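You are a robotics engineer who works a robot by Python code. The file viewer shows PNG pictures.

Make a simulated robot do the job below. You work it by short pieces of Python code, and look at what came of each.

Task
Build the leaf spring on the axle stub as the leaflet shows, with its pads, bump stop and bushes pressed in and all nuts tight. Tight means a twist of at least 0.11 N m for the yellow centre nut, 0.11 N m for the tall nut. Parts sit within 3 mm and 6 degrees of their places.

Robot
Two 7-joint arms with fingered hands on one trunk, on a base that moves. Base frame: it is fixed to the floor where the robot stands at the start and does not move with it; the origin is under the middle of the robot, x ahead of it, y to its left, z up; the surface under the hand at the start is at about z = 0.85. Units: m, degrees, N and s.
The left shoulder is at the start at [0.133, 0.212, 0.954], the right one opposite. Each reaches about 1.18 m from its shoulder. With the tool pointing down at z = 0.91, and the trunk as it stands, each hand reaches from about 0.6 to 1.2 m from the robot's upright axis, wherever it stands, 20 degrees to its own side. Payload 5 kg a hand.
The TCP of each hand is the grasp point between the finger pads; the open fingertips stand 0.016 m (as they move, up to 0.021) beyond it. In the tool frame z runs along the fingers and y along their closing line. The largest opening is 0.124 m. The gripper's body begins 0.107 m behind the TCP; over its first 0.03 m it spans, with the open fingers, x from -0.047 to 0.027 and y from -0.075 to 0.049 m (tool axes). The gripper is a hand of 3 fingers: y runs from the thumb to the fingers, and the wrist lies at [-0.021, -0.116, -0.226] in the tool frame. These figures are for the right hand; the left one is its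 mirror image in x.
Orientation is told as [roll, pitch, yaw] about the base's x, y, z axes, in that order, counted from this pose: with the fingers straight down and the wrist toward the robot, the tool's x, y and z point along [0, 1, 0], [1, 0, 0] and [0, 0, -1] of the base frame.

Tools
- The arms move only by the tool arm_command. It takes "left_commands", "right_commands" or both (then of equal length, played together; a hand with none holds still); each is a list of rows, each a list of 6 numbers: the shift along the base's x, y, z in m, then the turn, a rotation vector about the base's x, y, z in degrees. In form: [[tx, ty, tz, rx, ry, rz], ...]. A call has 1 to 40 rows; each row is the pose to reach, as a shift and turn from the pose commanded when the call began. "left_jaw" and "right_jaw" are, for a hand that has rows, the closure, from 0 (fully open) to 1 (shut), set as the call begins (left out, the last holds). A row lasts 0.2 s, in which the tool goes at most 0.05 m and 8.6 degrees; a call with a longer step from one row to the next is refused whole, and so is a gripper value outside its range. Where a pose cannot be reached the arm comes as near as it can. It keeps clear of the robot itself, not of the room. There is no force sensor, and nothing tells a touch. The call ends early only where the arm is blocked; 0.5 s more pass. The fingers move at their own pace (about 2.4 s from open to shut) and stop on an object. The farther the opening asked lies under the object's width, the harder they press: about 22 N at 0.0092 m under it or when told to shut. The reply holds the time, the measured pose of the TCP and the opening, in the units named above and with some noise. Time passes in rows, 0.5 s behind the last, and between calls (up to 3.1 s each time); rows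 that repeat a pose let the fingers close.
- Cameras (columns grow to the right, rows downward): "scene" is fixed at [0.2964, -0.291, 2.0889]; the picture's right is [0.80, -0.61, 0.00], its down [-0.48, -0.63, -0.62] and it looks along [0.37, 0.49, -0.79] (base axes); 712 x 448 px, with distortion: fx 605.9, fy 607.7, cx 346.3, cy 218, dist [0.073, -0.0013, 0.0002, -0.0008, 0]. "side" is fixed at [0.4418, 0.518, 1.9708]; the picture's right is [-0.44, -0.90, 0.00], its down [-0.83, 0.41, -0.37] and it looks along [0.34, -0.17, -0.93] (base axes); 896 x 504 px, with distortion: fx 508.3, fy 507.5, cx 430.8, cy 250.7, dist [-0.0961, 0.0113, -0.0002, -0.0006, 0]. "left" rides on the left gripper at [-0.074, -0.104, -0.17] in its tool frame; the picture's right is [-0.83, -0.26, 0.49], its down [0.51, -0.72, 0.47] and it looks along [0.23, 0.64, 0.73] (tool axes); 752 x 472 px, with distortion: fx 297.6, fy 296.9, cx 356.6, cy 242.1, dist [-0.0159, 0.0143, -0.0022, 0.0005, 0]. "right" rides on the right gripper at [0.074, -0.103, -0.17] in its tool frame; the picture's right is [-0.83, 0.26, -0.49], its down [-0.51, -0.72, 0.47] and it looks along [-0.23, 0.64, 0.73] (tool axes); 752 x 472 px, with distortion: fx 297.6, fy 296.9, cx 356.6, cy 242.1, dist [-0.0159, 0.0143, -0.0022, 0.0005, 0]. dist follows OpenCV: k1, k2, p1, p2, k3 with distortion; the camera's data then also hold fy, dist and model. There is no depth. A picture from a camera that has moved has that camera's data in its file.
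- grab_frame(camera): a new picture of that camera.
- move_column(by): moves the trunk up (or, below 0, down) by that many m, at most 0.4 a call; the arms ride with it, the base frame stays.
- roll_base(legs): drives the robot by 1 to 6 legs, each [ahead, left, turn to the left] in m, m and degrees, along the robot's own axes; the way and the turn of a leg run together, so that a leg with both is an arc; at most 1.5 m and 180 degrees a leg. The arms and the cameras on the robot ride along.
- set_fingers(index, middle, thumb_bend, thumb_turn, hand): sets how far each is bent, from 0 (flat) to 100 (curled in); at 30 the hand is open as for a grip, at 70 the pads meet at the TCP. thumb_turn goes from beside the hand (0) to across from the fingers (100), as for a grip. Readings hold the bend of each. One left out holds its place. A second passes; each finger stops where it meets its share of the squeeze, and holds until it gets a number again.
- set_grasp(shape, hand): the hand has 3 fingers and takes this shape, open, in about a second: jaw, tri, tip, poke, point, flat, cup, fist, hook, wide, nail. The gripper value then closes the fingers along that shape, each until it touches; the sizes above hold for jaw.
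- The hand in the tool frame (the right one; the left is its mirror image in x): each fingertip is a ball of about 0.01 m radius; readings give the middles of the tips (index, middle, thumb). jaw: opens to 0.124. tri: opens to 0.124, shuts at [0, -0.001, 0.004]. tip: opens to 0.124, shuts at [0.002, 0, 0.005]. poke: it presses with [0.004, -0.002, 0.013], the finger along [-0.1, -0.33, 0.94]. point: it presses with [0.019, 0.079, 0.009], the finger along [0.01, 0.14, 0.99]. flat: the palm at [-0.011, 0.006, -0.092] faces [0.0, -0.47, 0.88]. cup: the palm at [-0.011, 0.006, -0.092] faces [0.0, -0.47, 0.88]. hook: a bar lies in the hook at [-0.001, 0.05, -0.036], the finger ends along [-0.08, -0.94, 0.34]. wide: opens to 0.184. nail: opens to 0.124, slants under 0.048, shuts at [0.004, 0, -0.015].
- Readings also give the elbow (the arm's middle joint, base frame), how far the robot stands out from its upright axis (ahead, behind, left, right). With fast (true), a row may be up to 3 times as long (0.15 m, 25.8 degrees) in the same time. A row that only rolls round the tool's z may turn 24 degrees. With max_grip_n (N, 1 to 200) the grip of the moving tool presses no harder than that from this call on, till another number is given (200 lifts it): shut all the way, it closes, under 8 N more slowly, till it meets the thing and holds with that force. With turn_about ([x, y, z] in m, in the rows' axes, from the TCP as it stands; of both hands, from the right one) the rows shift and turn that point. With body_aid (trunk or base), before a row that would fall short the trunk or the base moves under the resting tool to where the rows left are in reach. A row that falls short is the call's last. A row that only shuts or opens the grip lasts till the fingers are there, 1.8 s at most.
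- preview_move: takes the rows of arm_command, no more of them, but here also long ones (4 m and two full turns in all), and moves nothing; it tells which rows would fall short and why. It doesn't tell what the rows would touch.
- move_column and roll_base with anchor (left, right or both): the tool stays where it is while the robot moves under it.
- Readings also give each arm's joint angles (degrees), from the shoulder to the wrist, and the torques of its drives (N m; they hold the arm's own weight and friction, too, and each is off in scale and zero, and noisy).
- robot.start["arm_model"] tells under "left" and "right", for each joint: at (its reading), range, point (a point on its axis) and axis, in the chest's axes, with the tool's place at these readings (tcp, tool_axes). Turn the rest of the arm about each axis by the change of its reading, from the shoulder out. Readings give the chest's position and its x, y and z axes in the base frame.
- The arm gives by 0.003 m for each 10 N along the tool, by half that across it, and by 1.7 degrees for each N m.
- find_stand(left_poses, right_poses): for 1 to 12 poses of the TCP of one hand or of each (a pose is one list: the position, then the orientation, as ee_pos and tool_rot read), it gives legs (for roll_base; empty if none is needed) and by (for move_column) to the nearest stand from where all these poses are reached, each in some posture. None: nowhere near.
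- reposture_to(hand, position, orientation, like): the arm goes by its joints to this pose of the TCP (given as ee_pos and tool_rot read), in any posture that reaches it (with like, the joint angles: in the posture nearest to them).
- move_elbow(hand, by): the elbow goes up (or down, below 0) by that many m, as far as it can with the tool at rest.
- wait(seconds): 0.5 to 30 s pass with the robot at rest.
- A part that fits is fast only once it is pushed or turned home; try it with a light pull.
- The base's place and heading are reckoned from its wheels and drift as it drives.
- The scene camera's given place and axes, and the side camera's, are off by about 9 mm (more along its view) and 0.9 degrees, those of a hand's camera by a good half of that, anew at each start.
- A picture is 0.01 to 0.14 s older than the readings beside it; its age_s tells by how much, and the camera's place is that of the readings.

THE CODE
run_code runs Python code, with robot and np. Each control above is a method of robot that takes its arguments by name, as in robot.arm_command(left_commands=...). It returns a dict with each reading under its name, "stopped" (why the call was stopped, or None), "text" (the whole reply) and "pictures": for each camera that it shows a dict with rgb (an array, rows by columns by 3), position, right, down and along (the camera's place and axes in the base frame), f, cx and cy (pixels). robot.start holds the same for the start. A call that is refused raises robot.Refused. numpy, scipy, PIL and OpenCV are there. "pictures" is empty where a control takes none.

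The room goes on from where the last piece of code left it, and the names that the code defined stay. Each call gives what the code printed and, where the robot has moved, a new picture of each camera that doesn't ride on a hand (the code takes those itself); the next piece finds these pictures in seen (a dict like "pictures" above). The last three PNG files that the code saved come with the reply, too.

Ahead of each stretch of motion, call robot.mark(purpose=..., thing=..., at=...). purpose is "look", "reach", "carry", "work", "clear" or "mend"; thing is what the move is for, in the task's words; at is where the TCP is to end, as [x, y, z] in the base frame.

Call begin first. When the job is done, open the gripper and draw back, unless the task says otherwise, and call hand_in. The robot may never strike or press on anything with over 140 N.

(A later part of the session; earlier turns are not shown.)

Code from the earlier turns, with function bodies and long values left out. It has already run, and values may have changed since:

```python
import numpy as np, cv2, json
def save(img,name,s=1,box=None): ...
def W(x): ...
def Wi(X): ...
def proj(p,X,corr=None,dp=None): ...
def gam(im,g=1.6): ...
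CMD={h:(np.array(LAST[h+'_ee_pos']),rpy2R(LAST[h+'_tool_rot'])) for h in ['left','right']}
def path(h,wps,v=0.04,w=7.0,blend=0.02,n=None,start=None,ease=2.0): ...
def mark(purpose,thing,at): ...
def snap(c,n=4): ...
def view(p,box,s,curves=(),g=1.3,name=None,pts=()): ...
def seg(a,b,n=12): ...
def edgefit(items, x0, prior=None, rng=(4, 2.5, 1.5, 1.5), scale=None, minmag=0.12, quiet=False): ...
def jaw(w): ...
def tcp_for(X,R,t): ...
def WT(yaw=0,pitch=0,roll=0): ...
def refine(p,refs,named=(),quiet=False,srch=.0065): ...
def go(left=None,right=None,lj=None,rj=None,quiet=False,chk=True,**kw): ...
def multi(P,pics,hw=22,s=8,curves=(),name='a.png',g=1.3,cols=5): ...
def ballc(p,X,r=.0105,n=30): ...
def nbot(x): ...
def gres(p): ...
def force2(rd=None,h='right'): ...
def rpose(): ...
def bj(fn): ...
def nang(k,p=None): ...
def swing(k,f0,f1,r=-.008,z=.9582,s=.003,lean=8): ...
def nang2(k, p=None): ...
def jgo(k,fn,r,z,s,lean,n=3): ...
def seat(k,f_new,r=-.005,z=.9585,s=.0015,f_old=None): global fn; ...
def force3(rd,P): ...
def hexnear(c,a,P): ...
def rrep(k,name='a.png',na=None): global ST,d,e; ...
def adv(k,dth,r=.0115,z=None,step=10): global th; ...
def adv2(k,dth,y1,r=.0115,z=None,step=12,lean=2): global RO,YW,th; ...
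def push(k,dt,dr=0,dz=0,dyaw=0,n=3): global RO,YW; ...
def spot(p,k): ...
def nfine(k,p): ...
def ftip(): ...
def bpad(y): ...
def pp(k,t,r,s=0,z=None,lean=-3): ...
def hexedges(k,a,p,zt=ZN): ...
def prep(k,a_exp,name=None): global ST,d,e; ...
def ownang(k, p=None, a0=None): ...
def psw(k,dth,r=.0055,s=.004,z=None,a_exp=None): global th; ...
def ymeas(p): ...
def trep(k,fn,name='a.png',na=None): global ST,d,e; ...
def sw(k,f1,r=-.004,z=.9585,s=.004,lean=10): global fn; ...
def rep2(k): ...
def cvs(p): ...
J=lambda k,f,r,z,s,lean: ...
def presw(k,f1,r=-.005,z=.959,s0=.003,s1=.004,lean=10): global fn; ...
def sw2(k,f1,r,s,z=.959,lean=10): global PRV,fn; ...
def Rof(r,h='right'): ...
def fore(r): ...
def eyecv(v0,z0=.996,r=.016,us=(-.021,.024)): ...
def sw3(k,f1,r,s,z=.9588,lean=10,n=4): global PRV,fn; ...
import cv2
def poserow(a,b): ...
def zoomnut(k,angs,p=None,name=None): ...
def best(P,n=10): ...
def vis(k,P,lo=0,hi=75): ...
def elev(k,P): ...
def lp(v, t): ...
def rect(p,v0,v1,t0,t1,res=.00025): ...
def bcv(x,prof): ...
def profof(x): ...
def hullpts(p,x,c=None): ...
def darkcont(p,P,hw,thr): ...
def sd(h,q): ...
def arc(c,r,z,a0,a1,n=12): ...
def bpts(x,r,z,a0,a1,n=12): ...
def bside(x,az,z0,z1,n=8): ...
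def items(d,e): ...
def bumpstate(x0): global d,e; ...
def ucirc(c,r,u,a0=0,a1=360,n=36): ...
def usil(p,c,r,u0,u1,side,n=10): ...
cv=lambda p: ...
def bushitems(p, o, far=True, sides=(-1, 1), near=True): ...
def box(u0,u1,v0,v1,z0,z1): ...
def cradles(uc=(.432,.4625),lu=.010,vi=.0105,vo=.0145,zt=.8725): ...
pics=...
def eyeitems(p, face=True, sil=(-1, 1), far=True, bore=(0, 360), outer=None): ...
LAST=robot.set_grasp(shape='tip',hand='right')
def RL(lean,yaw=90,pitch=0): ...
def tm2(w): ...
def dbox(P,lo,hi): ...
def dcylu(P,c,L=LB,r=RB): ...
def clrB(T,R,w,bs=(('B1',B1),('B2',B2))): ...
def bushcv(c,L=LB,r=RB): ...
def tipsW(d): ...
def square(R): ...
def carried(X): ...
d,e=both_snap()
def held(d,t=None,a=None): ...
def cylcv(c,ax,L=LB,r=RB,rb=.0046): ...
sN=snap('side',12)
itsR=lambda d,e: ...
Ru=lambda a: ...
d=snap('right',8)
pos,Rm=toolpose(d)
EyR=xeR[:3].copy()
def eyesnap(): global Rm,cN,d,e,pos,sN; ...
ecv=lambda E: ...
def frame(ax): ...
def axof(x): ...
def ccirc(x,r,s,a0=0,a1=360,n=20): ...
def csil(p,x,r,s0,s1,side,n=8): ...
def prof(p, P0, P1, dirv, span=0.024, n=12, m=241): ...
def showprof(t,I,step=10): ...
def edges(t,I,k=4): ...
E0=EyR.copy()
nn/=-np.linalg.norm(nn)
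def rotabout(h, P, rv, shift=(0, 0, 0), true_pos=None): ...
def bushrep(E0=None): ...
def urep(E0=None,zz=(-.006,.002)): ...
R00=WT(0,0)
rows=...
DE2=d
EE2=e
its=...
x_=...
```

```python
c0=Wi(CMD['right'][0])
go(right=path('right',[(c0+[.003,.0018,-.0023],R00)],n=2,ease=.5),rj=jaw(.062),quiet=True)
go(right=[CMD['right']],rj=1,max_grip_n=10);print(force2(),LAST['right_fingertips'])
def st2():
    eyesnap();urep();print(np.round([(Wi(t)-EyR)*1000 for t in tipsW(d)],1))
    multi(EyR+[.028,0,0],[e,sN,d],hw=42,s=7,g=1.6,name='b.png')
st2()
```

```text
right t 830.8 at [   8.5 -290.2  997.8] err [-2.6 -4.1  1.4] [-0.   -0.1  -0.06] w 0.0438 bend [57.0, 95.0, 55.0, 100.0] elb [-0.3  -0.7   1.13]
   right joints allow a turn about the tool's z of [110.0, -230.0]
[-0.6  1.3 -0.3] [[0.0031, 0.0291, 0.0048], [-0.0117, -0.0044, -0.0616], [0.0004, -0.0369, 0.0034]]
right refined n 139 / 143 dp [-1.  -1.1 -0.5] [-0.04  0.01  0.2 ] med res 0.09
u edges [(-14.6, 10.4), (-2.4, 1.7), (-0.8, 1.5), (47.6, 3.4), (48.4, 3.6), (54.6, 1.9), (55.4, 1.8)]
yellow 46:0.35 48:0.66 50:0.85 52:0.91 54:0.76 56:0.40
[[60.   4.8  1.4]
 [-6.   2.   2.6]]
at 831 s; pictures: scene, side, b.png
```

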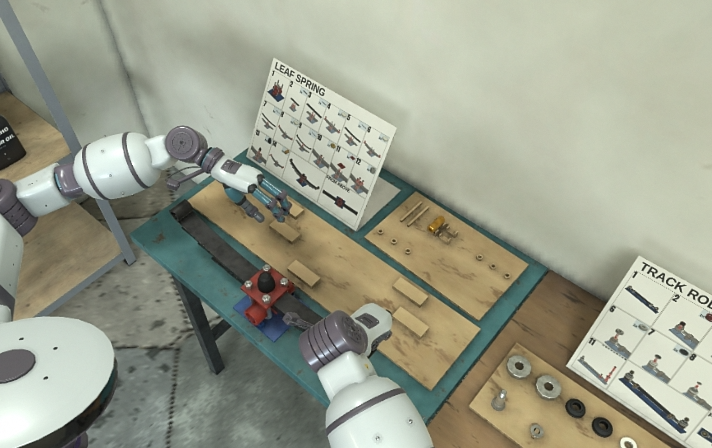

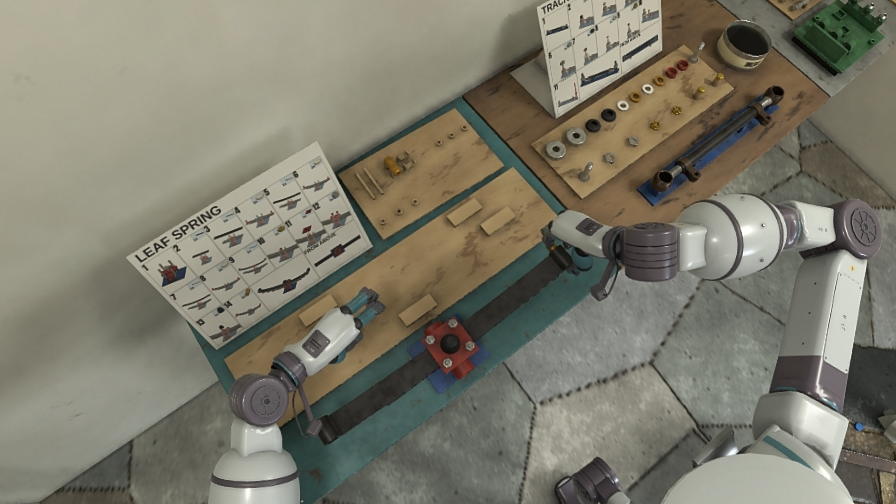

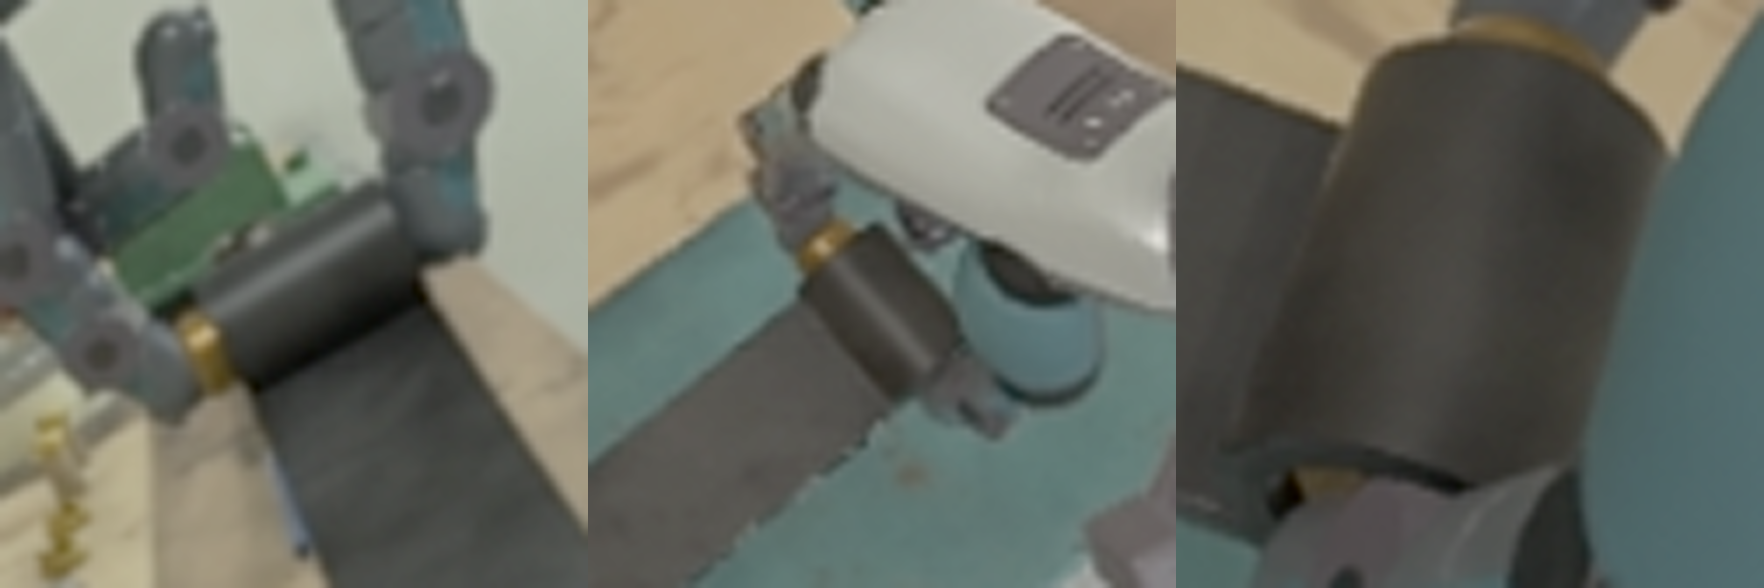

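```python
def sideview(p,u0,u1,z0,z1,v,res=.0001,g=1.6,marks=()):
    U,Z=np.meshgrid(np.arange(u1,u0,-res),np.arange(z1,z0,-res));uv=proj(p,W(np.c_[U.ravel()+EyR[0],np.full(U.size,v),Z.ravel()+EyR[2]])).reshape(U.shape+(2,)).astype(np.float32)
    im=np.ascontiguousarray(gam(cv2.remap(p['rgb'].astype(np.float32),uv[...,0],uv[...,1],cv2.INTER_LANCZOS4).clip(0,255),g))
    for u in np.arange(np.ceil(u0*100)/100,u1,.01): cv2.line(im,(int((u1-u)/res),0),(int((u1-u)/res),12),(255,255,0),1);cv2.putText(im,f'{u*1000:.0f}',(int((u1-u)/res)-10,28),0,.5,(255,255,0))
    for (u,z,r) in marks: cv2.circle(im,(int((u1-u)/res),int((z1-z)/res)),int(r/res),(0,255,255),1)
    return im
mk_=lambda d:[(*(Wi(t)-EyR)[::2],.0087) for t in tipsW(d)]
save(np.vstack([sideview(EE2,-.035,.095,-.022,.035,EyR[1],marks=mk_(DE2)),sideview(e,-.035,.095,-.022,.035,EyR[1],marks=mk_(d))]),'a.png')
```

```text
at 831 s; pictures: a.png
```

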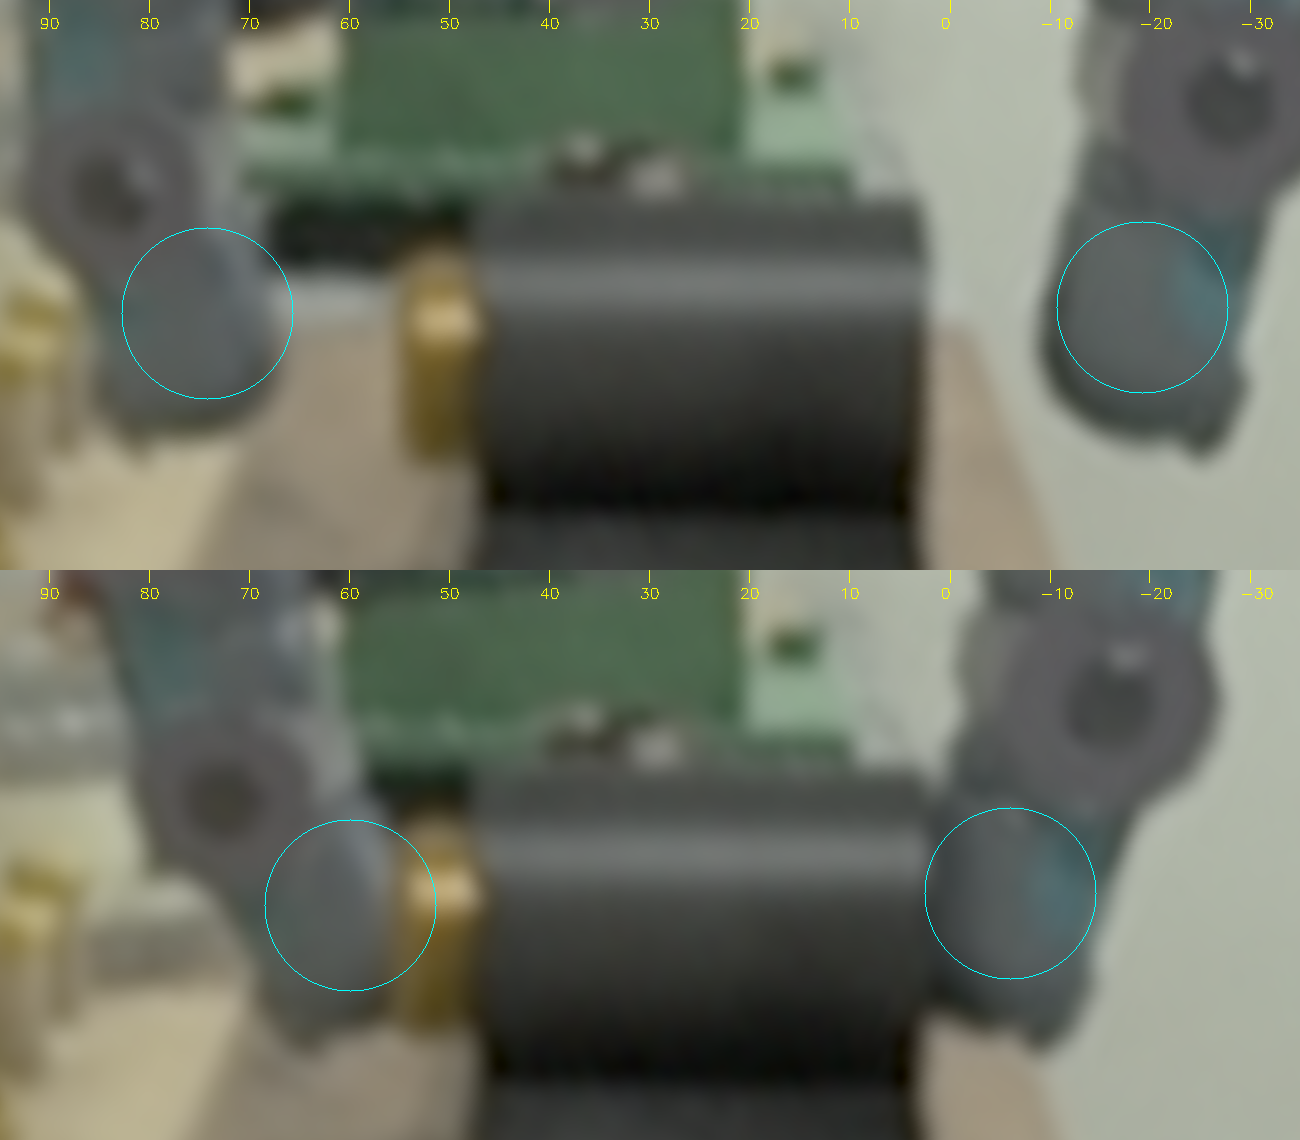

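```python
c0=Wi(CMD['right'][0])
go(right=path('right',[(c0+[-.0048,0,0],R00)],n=5,ease=1));print(force2(),LAST['right_fingertips'])
eyesnap();urep();print(np.round([(Wi(t)-EyR)*1000 for t in tipsW(d)],1))
save(sideview(e,-.035,.095,-.022,.035,EyR[1],marks=mk_(d)),'b.png')
```

```text
right t 831.9 at [   5.8 -288.8  998.5] err [-0.6 -2.7  2.1] [-0.   -0.2  -0.06] w 0.0421 bend [57.0, 100.0, 54.0, 100.0] elb [-0.3  -0.7   1.13]
   right joints allow a turn about the tool's z of [110.0, -230.0]
[-1.2  0.1 -2.2] [[0.0009, 0.0282, 0.0055], [-0.0121, -0.003, -0.0711], [-0.0006, -0.0336, 0.0026]]
right refined n 143 / 147 dp [-0.3 -2.4  0.9] [-0.08  0.06  0.17] med res 0.09
u edges [(-15.4, 10.1), (-2.6, 1.8), (0.8, 0.6), (2.2, 1.0), (48.2, 3.3), (51.4, 2.0), (53.2, 1.8)]
yellow 46:0.29 48:0.62 50:0.69 52:0.56
[[56.4  3.   1. ]
 [-5.4  1.3  3.5]]
at 832 s; pictures: scene, side, b.png
```

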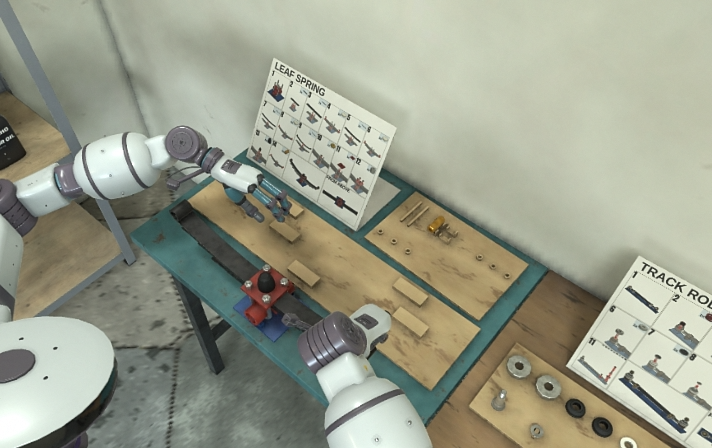

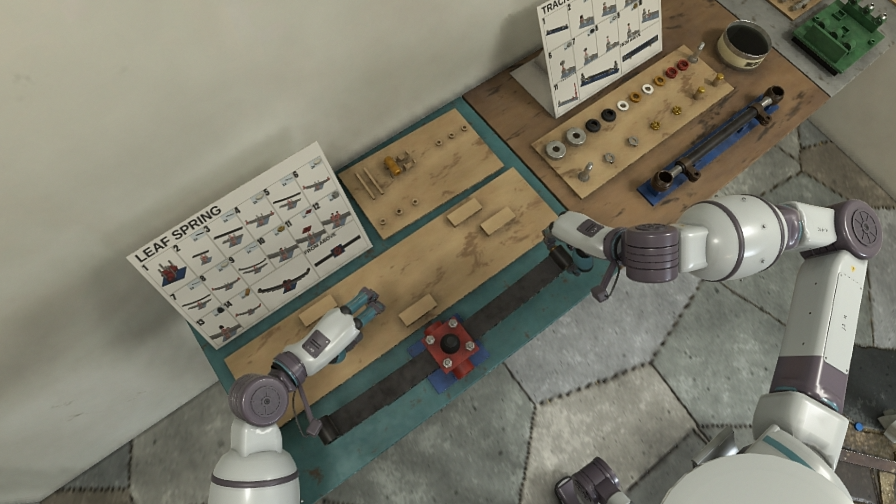

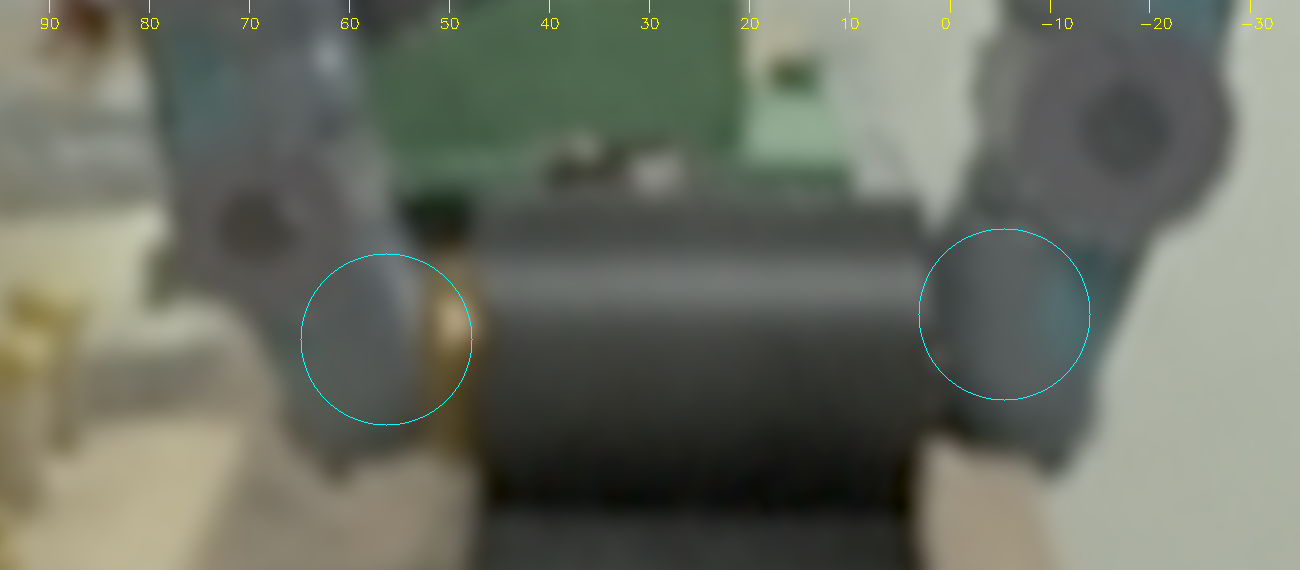

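```python
def umove(du,n=4,dv=0,dz=0,R=None,show=True):
    c0=Wi(CMD['right'][0])
    go(right=path('right',[(c0+[du,dv,dz],CMD['right'][1])],n=n,ease=1),quiet=True);print('t',LAST['clock'],LAST['stopped'],'F',force2(),LAST['right_fingertips'])
    eyesnap();urep();print(np.round([(Wi(t)-EyR)*1000 for t in tipsW(d)],1))
    im=sideview(e,-.035,.095,-.022,.030,EyR[1],marks=mk_(d))
    if show: save(im,'b.png')
    return im
im=umove(-.004,dz=-.0008)
```

```text
t 832.8 None F [-1.1  0.4 -3.3] [[0.0009, 0.0282, 0.0055], [-0.0121, -0.003, -0.0711], [-0.0006, -0.0336, 0.0026]]
right refined n 137 / 141 dp [-0.3 -1.9  0.7] [0.05 0.02 0.21] med res 0.08
u edges [(-20.4, 11.0), (-20.0, 11.2), (-3.4, 4.9), (-0.4, 2.1), (0.2, 2.1), (2.2, 4.3), (48.2, 1.8)]
yellow -4:0.45 -2:0.67 0:0.80 2:0.61 4:0.28
[[ 51.6   3.2   0.6]
 [-10.3   1.5   3. ]]
at 833 s; pictures: scene, side, b.png
```

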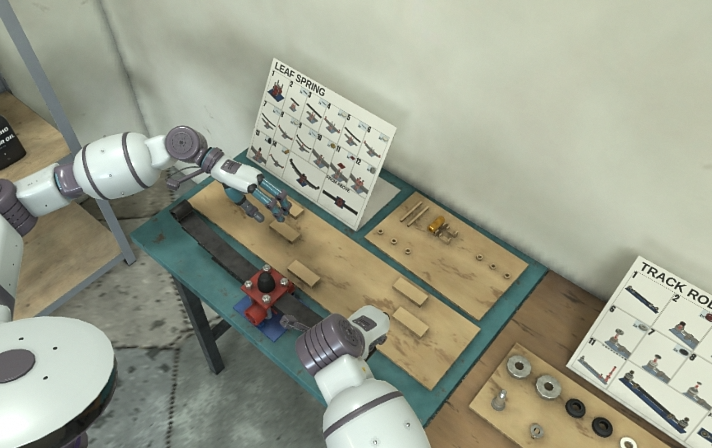

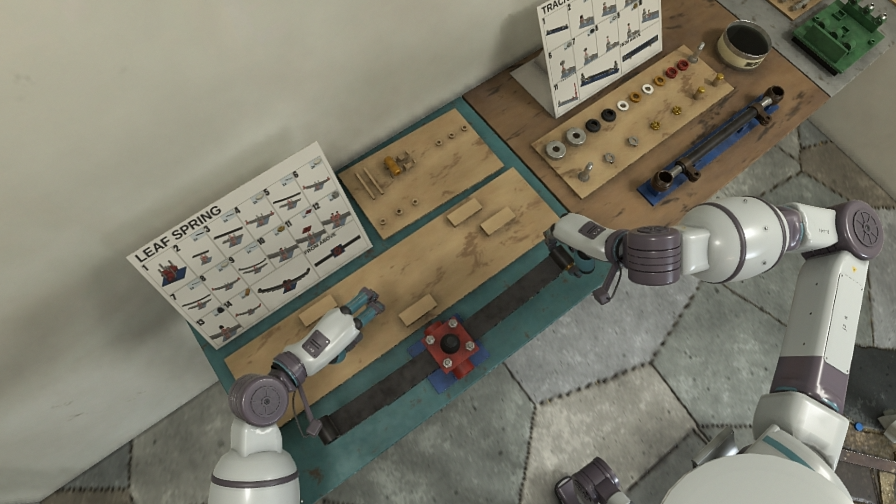

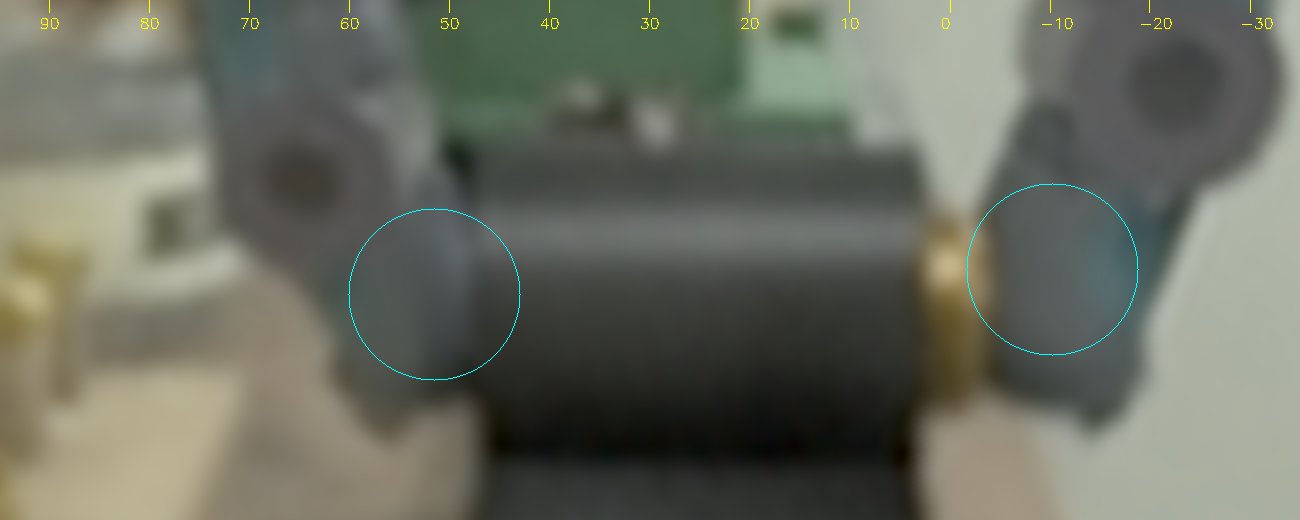

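```python
mark('work','right bush',Wi(CMD['right'][0])+[.002,-.005,0])
im=umove(.0055,n=6,dz=.0008)
```

```text
t 834.1 None F [-0.  -0.4 -0.2] [[0.0009, 0.0282, 0.0055], [-0.0121, -0.003, -0.0711], [0.0004, -0.0344, 0.0025]]
right refined n 139 / 143 dp [-0.5 -2.3  0.3] [-0.04  0.    0.22] med res 0.09
u edges [(-15.8, 10.3), (-2.2, 2.0), (0.6, 2.5), (2.8, 3.4), (48.4, 3.1), (51.4, 1.7), (53.4, 1.2)]
yellow 2:0.30 46:0.28 48:0.61 50:0.65 52:0.46
[[56.   2.7  1. ]
 [-6.6  2.   3.7]]
at 834 s; pictures: scene, side, b.png
```

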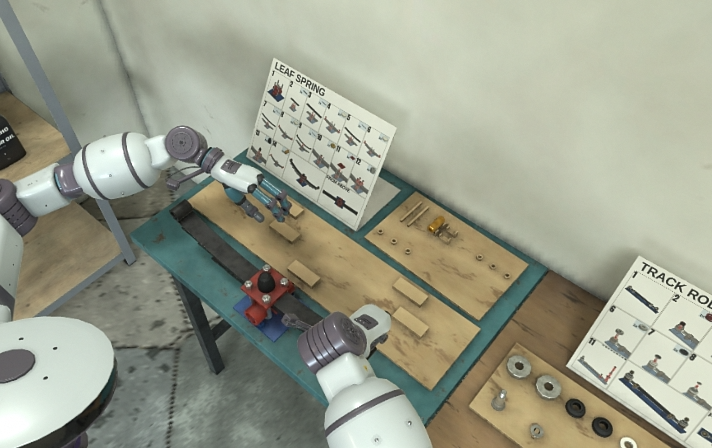

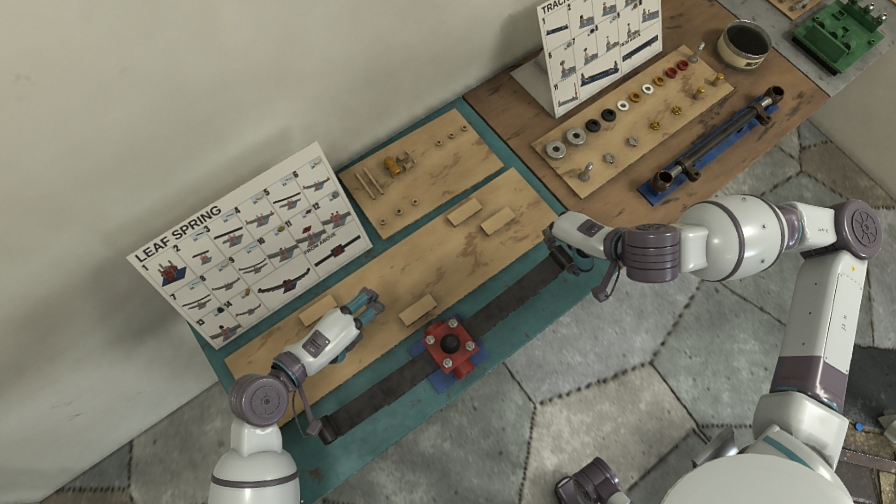

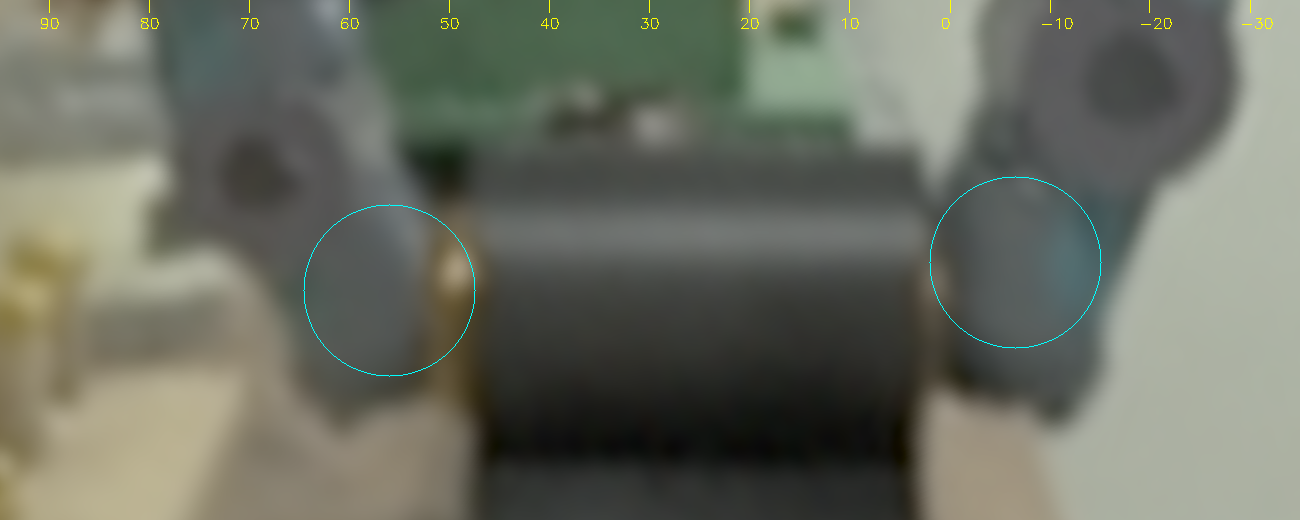

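```python
mark('mend','right bush',Wi(CMD['right'][0])+[.007,-.005,0])
c0=Wi(CMD['right'][0])
go(right=[CMD['right']]+path('right',[(c0+[.0095,-.0012,.0008],R00)],n=3,ease=1),rj=jaw(.080),quiet=True)
LAST=robot.set_fingers(index=71,thumb_bend=36,hand='right');print(LAST['right_bend'],LAST['right_fingertips'],force2())
eyesnap();urep();print(np.round([(Wi(t)-EyR)*1000 for t in tipsW(d)],1))
save(sideview(e,-.045,.095,-.022,.040,EyR[1],marks=mk_(d)),'b.png')
```

```text
[51.0, 93.0, 37.0, 99.0] [[0.0091, 0.0365, 0.0086], [-0.0127, -0.0039, -0.0572], [-0.0023, -0.0635, 0.0031]] [-0.2 -0.2  0.2]
right refined n 127 / 132 dp [ 0.2 -2.1  0.7] [-0.07  0.09  0.19] med res 0.1
u edges [(-37.4, 10.8), (-16.0, 12.3), (-4.0, 3.7), (1.8, 10.9), (48.0, 3.2), (51.6, 9.1), (54.8, 1.1)]
yellow -2:0.27 0:0.32 2:0.42 4:0.36 46:0.33 48:0.65 50:0.75 52:0.44 54:0.33 56:0.33 58:0.33 60:0.33
[[ 73.1  10.3  -1.8]
 [-26.8  -1.4   3.3]]
at 838 s; pictures: scene, side, b.png
```

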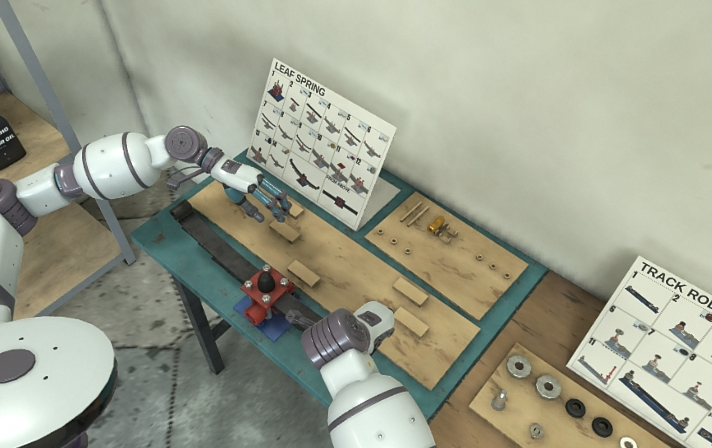

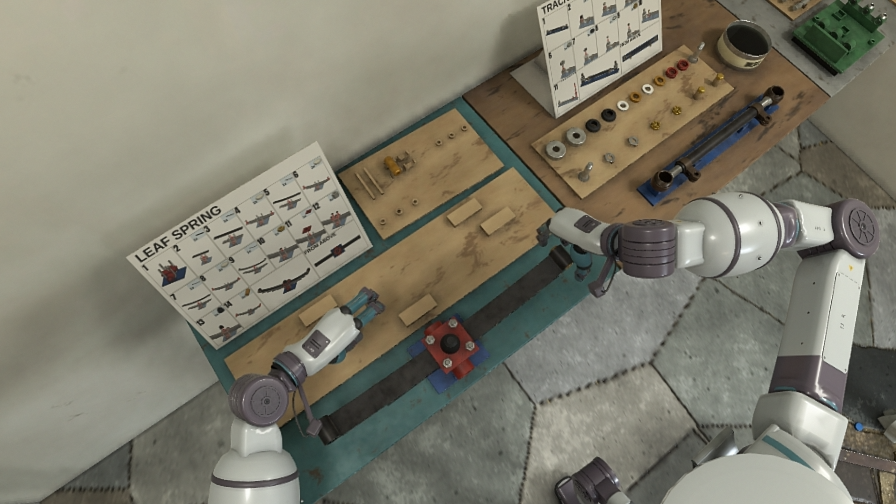

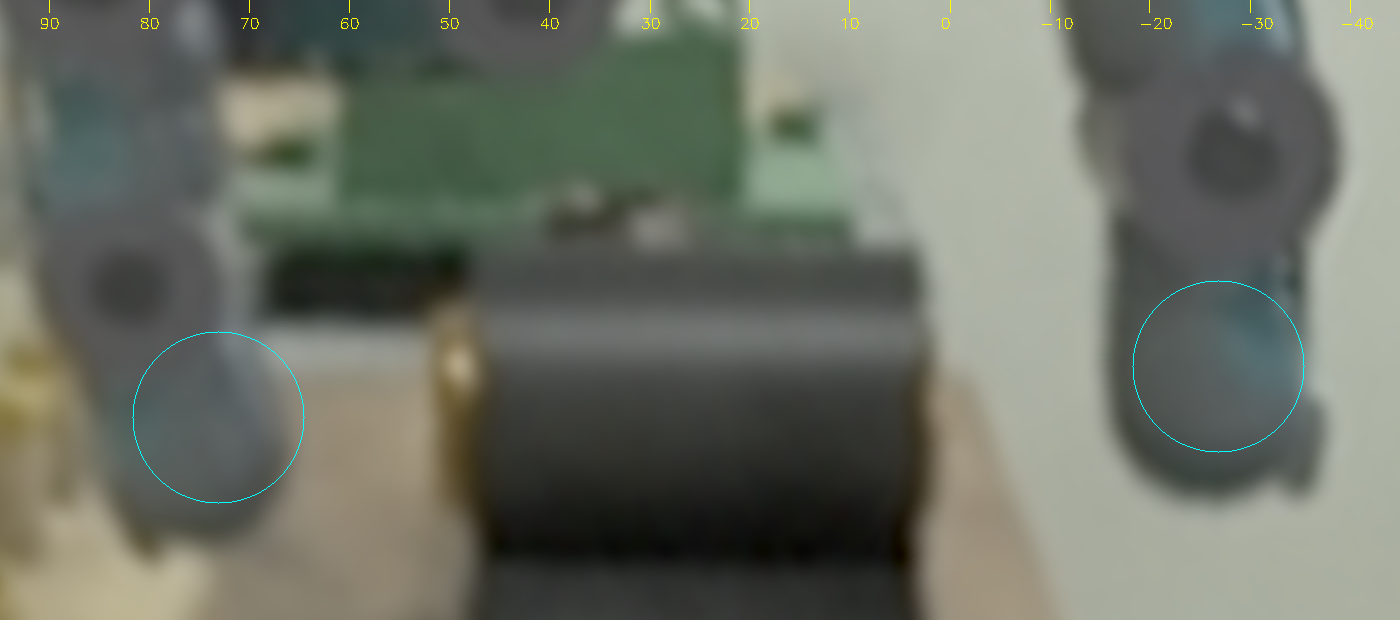

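```python
c0=Wi(CMD['right'][0])
go(right=path('right',[(c0+[0,-.0082,.0003],R00)],n=2,ease=.5),quiet=True);print(LAST['right_bend'],LAST['right_fingertips'])
eyesnap();tp=np.array([(Wi(t)-EyR)*1000 for t in tipsW(d)]);print(np.round(tp,1))
if abs(tp[0][1]-2.3)<2:
    LAST=robot.set_fingers(index=72,hand='right');print(LAST['right_bend'],LAST['right_fingertips'],force2())
    eyesnap();urep();print(np.round([(Wi(t)-EyR)*1000 for t in tipsW(d)],1))
save(sideview(e,-.045,.095,-.022,.040,EyR[1],marks=mk_(d)),'b.png')
```

```text
[59.0, 93.0, 37.0, 100.0] [[0.0104, 0.0239, 0.0071], [-0.0127, -0.0039, -0.0572], [-0.0023, -0.0635, 0.0031]]
right refined n 133 / 137 dp [ 0.1 -1.5  1.5] [-0.05 -0.04  0.15] med res 0.1
[[ 61.8   3.   -0. ]
 [-25.5 -10.    3.7]]
[71.0, 93.0, 38.0, 100.0] [[0.0094, 0.0102, 0.0038], [-0.0127, -0.0039, -0.0572], [-0.0023, -0.0635, 0.0031]] [-0.6  0.5 -0.2]
right refined n 132 / 136 dp [-0.  -1.4  0.8] [0.05 0.04 0.15] med res 0.11
u edges [(-34.6, 12.8), (-13.8, 12.7), (-9.8, 8.8), (1.8, 6.3), (52.6, 1.5), (57.2, 2.6), (58.8, 2.7)]
yellow -10:0.33 -8:0.75 -6:0.90 -4:0.89 -2:0.87 0:0.73 2:0.62 60:0.28
[[ 48.5   2.1   2.8]
 [-25.1  -9.8   3.3]]
at 840 s; pictures: scene, side, b.png
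```

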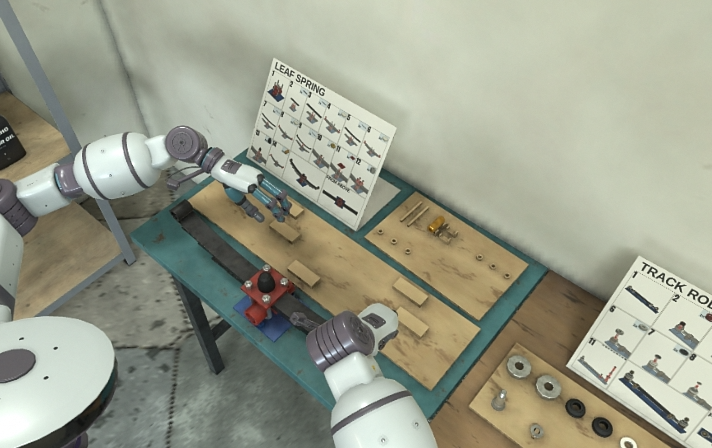

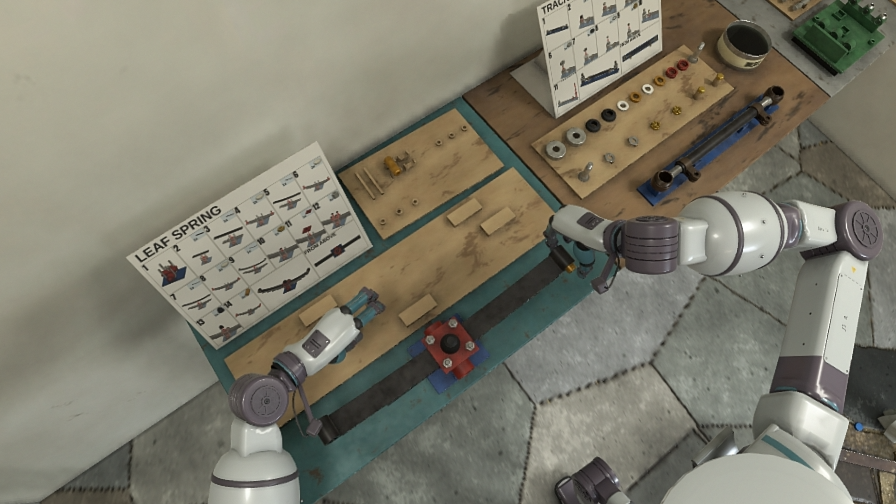

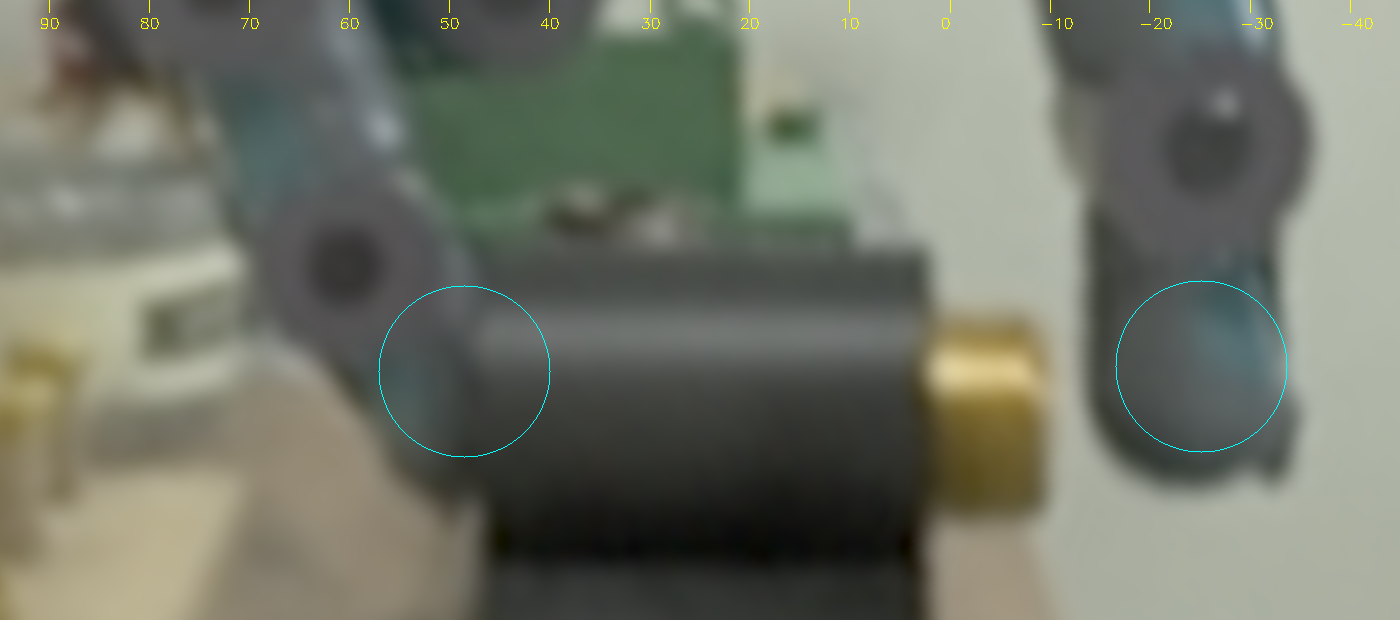

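```python
ix=Wi(tipsW(d)[0])
a,Rq=rotabout('right',ix,[0,0,-9.0],[-.003,0,-.001],pos)
go(right=path('right',[(a,Rq)],n=4,ease=1),quiet=True);print(LAST['stopped'],LAST['right_bend'],LAST['right_fingertips'],force2())
eyesnap();urep();print(np.round([(Wi(t)-EyR)*1000 for t in tipsW(d)],1))
save(sideview(e,-.045,.095,-.022,.040,EyR[1],marks=mk_(d)),'b.png')
```

```text
None [71.0, 93.0, 38.0, 99.0] [[0.0089, 0.0086, 0.0038], [-0.0127, -0.0039, -0.0572], [-0.0023, -0.0635, 0.0031]] [-6.2  0.8 -0.4]
right refined n 123 / 124 dp [-0.4 -1.   1.1] [0.08 0.04 0.18] med res 0.12
u edges [(-38.4, 11.3), (-17.2, 14.4), (-12.2, 10.7), (0.8, 6.8), (55.8, 3.5), (57.4, 3.2), (58.2, 3.4)]
yellow -12:0.37 -10:0.81 -8:0.91 -6:0.89 -4:0.87 -2:0.82 0:0.66 2:0.53 58:0.28 60:0.31
[[ 44.7   2.    2.1]
 [-28.3   2.2   2.4]]
at 841 s; pictures: scene, side, b.png
```

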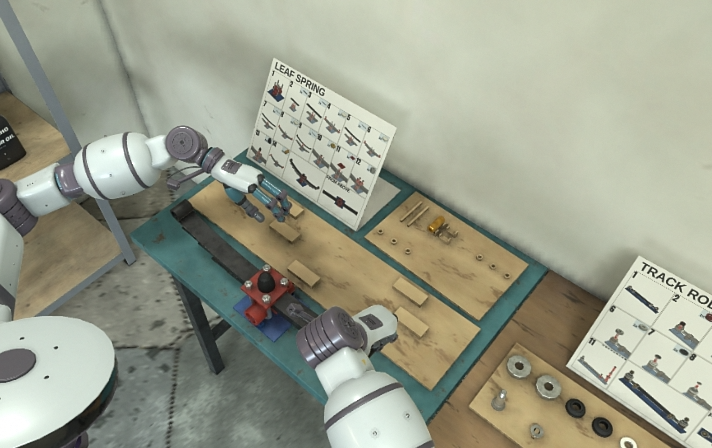

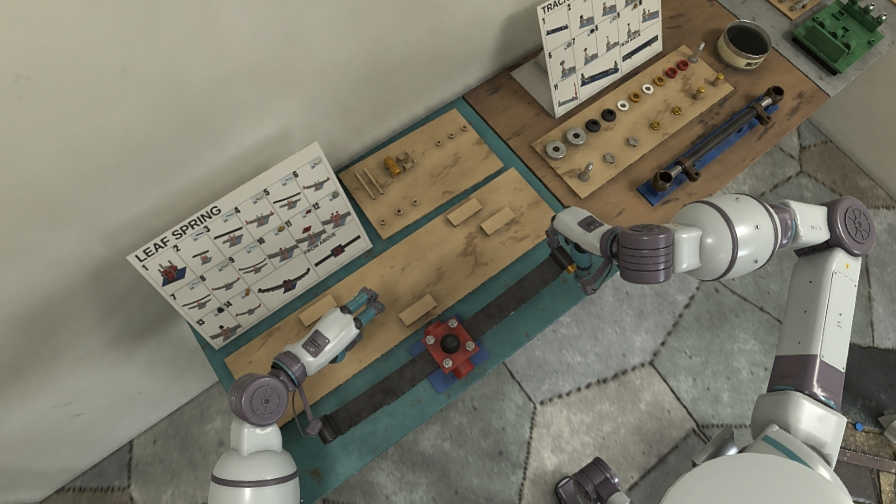

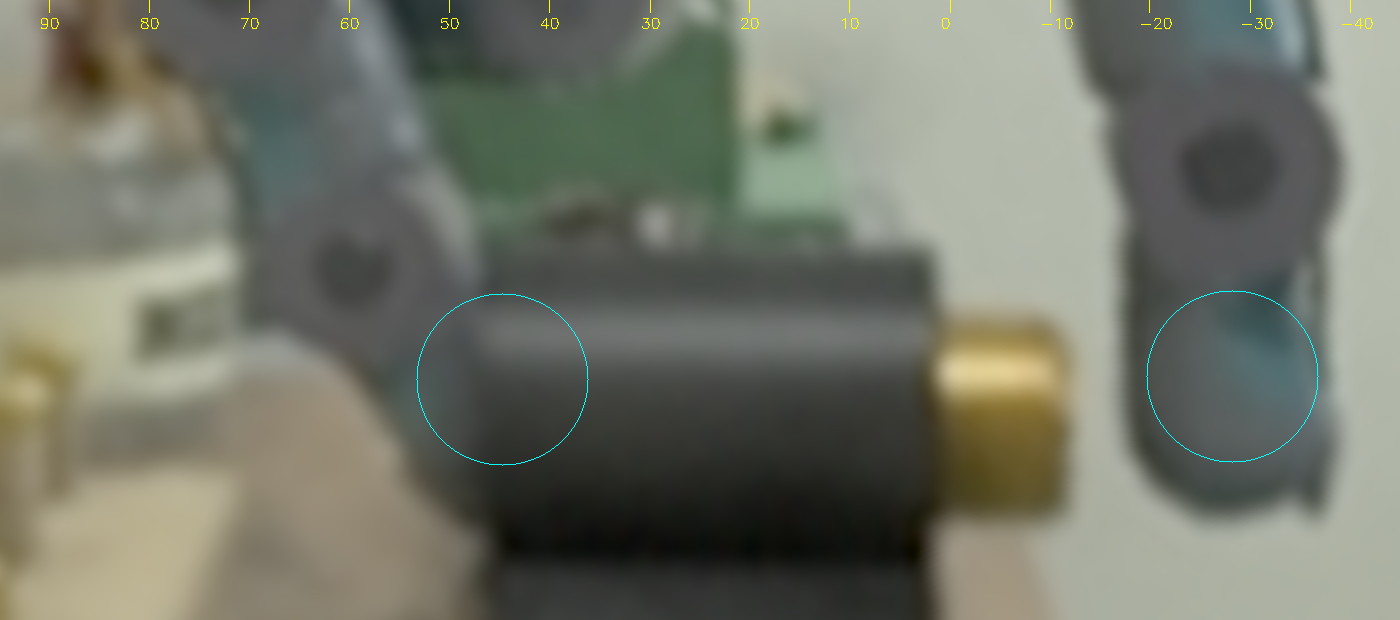

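```python
import inspect
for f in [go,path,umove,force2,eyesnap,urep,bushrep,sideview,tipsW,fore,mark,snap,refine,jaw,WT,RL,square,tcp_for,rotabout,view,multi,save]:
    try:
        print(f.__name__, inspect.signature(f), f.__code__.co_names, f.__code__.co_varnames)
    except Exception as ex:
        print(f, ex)
print(LAST.keys())
print(LAST['text'])
```

```text
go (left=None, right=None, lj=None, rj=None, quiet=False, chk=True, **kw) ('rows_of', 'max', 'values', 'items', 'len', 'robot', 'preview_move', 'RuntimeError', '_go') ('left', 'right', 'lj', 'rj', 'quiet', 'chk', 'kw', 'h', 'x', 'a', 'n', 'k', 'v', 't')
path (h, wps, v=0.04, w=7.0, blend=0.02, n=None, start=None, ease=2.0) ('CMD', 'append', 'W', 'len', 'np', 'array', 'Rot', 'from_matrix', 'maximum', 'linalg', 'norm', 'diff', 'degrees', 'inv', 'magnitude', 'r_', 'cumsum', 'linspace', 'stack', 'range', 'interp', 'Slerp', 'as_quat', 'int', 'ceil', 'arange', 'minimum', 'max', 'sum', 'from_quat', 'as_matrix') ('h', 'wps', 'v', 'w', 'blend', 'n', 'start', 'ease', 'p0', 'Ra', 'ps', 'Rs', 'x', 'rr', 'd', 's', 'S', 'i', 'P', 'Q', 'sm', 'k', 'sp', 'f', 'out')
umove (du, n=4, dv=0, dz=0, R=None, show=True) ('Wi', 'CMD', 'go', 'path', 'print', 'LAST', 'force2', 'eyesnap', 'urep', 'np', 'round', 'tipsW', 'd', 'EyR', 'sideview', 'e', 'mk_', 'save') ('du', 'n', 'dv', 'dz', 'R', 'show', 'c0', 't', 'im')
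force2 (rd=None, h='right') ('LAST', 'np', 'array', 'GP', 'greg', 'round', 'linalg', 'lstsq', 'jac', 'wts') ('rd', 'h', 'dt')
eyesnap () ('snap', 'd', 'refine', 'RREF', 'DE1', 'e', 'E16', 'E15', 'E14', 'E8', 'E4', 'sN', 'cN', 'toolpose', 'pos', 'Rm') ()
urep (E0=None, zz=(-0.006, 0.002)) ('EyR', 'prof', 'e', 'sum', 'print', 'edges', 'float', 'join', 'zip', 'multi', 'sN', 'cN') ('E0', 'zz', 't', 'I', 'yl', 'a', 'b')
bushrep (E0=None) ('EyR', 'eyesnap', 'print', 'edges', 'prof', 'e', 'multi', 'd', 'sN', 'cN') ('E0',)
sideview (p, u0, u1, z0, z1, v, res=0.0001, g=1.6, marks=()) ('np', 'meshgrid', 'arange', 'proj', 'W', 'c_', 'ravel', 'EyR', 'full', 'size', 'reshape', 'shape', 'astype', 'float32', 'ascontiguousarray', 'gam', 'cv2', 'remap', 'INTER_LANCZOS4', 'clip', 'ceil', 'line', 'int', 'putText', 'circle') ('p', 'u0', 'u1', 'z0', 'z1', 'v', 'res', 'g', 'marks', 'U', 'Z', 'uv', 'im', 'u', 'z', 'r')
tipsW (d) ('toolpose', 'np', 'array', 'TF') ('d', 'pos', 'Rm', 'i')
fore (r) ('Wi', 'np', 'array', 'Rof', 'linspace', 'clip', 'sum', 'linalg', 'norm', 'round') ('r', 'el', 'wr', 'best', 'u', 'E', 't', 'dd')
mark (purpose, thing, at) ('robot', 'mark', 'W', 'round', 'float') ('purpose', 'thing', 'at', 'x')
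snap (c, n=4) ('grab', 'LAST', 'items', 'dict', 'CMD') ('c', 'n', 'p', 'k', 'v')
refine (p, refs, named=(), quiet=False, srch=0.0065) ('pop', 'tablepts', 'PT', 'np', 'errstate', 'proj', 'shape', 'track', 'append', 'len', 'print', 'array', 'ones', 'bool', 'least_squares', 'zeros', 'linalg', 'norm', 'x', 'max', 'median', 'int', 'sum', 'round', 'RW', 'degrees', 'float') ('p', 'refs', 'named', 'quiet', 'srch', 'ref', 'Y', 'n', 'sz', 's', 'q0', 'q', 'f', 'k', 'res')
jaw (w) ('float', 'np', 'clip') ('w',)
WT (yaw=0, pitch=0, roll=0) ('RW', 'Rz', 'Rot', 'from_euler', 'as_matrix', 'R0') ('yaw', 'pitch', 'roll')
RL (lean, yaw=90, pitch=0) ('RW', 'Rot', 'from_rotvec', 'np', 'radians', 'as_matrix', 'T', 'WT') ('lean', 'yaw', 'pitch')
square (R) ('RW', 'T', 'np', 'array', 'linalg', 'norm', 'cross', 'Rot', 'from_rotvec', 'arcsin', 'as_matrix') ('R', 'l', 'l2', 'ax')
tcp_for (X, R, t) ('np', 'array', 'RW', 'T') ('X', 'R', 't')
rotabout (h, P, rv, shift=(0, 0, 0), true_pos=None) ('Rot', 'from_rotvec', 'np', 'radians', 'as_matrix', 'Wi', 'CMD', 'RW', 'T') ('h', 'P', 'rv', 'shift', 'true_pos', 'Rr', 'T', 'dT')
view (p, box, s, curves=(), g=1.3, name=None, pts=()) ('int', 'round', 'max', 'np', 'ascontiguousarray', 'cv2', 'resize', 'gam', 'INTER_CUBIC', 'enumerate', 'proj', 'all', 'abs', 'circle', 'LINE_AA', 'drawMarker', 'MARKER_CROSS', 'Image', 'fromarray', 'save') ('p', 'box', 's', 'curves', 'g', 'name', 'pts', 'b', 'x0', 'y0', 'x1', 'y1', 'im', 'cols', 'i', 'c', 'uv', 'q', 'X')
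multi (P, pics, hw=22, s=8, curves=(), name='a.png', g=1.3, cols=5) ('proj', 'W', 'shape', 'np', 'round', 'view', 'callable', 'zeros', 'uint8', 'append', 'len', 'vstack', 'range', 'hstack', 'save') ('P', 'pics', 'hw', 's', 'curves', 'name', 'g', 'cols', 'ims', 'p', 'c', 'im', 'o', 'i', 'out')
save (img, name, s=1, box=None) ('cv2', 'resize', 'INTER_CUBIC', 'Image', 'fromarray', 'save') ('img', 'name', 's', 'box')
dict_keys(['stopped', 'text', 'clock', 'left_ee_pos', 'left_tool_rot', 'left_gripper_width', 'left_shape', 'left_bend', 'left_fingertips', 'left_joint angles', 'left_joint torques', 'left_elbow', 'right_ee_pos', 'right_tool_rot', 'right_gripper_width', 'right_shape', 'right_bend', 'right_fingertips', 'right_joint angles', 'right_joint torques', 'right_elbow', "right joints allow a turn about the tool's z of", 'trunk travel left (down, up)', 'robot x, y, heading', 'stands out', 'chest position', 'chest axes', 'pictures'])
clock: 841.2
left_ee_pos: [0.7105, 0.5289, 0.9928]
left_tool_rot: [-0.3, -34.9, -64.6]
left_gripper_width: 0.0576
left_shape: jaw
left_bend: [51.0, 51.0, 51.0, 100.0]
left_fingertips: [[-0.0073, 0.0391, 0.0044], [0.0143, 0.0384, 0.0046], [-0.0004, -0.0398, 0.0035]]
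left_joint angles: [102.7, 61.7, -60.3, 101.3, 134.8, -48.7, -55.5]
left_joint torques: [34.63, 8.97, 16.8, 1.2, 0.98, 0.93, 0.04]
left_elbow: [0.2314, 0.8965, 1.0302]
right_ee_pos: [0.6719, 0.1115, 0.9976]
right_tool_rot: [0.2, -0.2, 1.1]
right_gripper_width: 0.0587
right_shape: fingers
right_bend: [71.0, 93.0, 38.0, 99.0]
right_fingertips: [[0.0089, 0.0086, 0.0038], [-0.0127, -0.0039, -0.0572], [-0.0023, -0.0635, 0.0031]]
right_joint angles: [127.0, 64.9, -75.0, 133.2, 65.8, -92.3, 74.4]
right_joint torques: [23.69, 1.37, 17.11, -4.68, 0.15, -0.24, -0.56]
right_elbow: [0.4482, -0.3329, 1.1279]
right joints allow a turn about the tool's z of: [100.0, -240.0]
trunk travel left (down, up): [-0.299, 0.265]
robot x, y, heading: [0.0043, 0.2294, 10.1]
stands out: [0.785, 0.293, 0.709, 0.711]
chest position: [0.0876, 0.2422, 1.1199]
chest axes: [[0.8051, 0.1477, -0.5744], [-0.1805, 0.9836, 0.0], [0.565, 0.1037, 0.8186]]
at 841 s; pictures: none, as the robot has not moved
```

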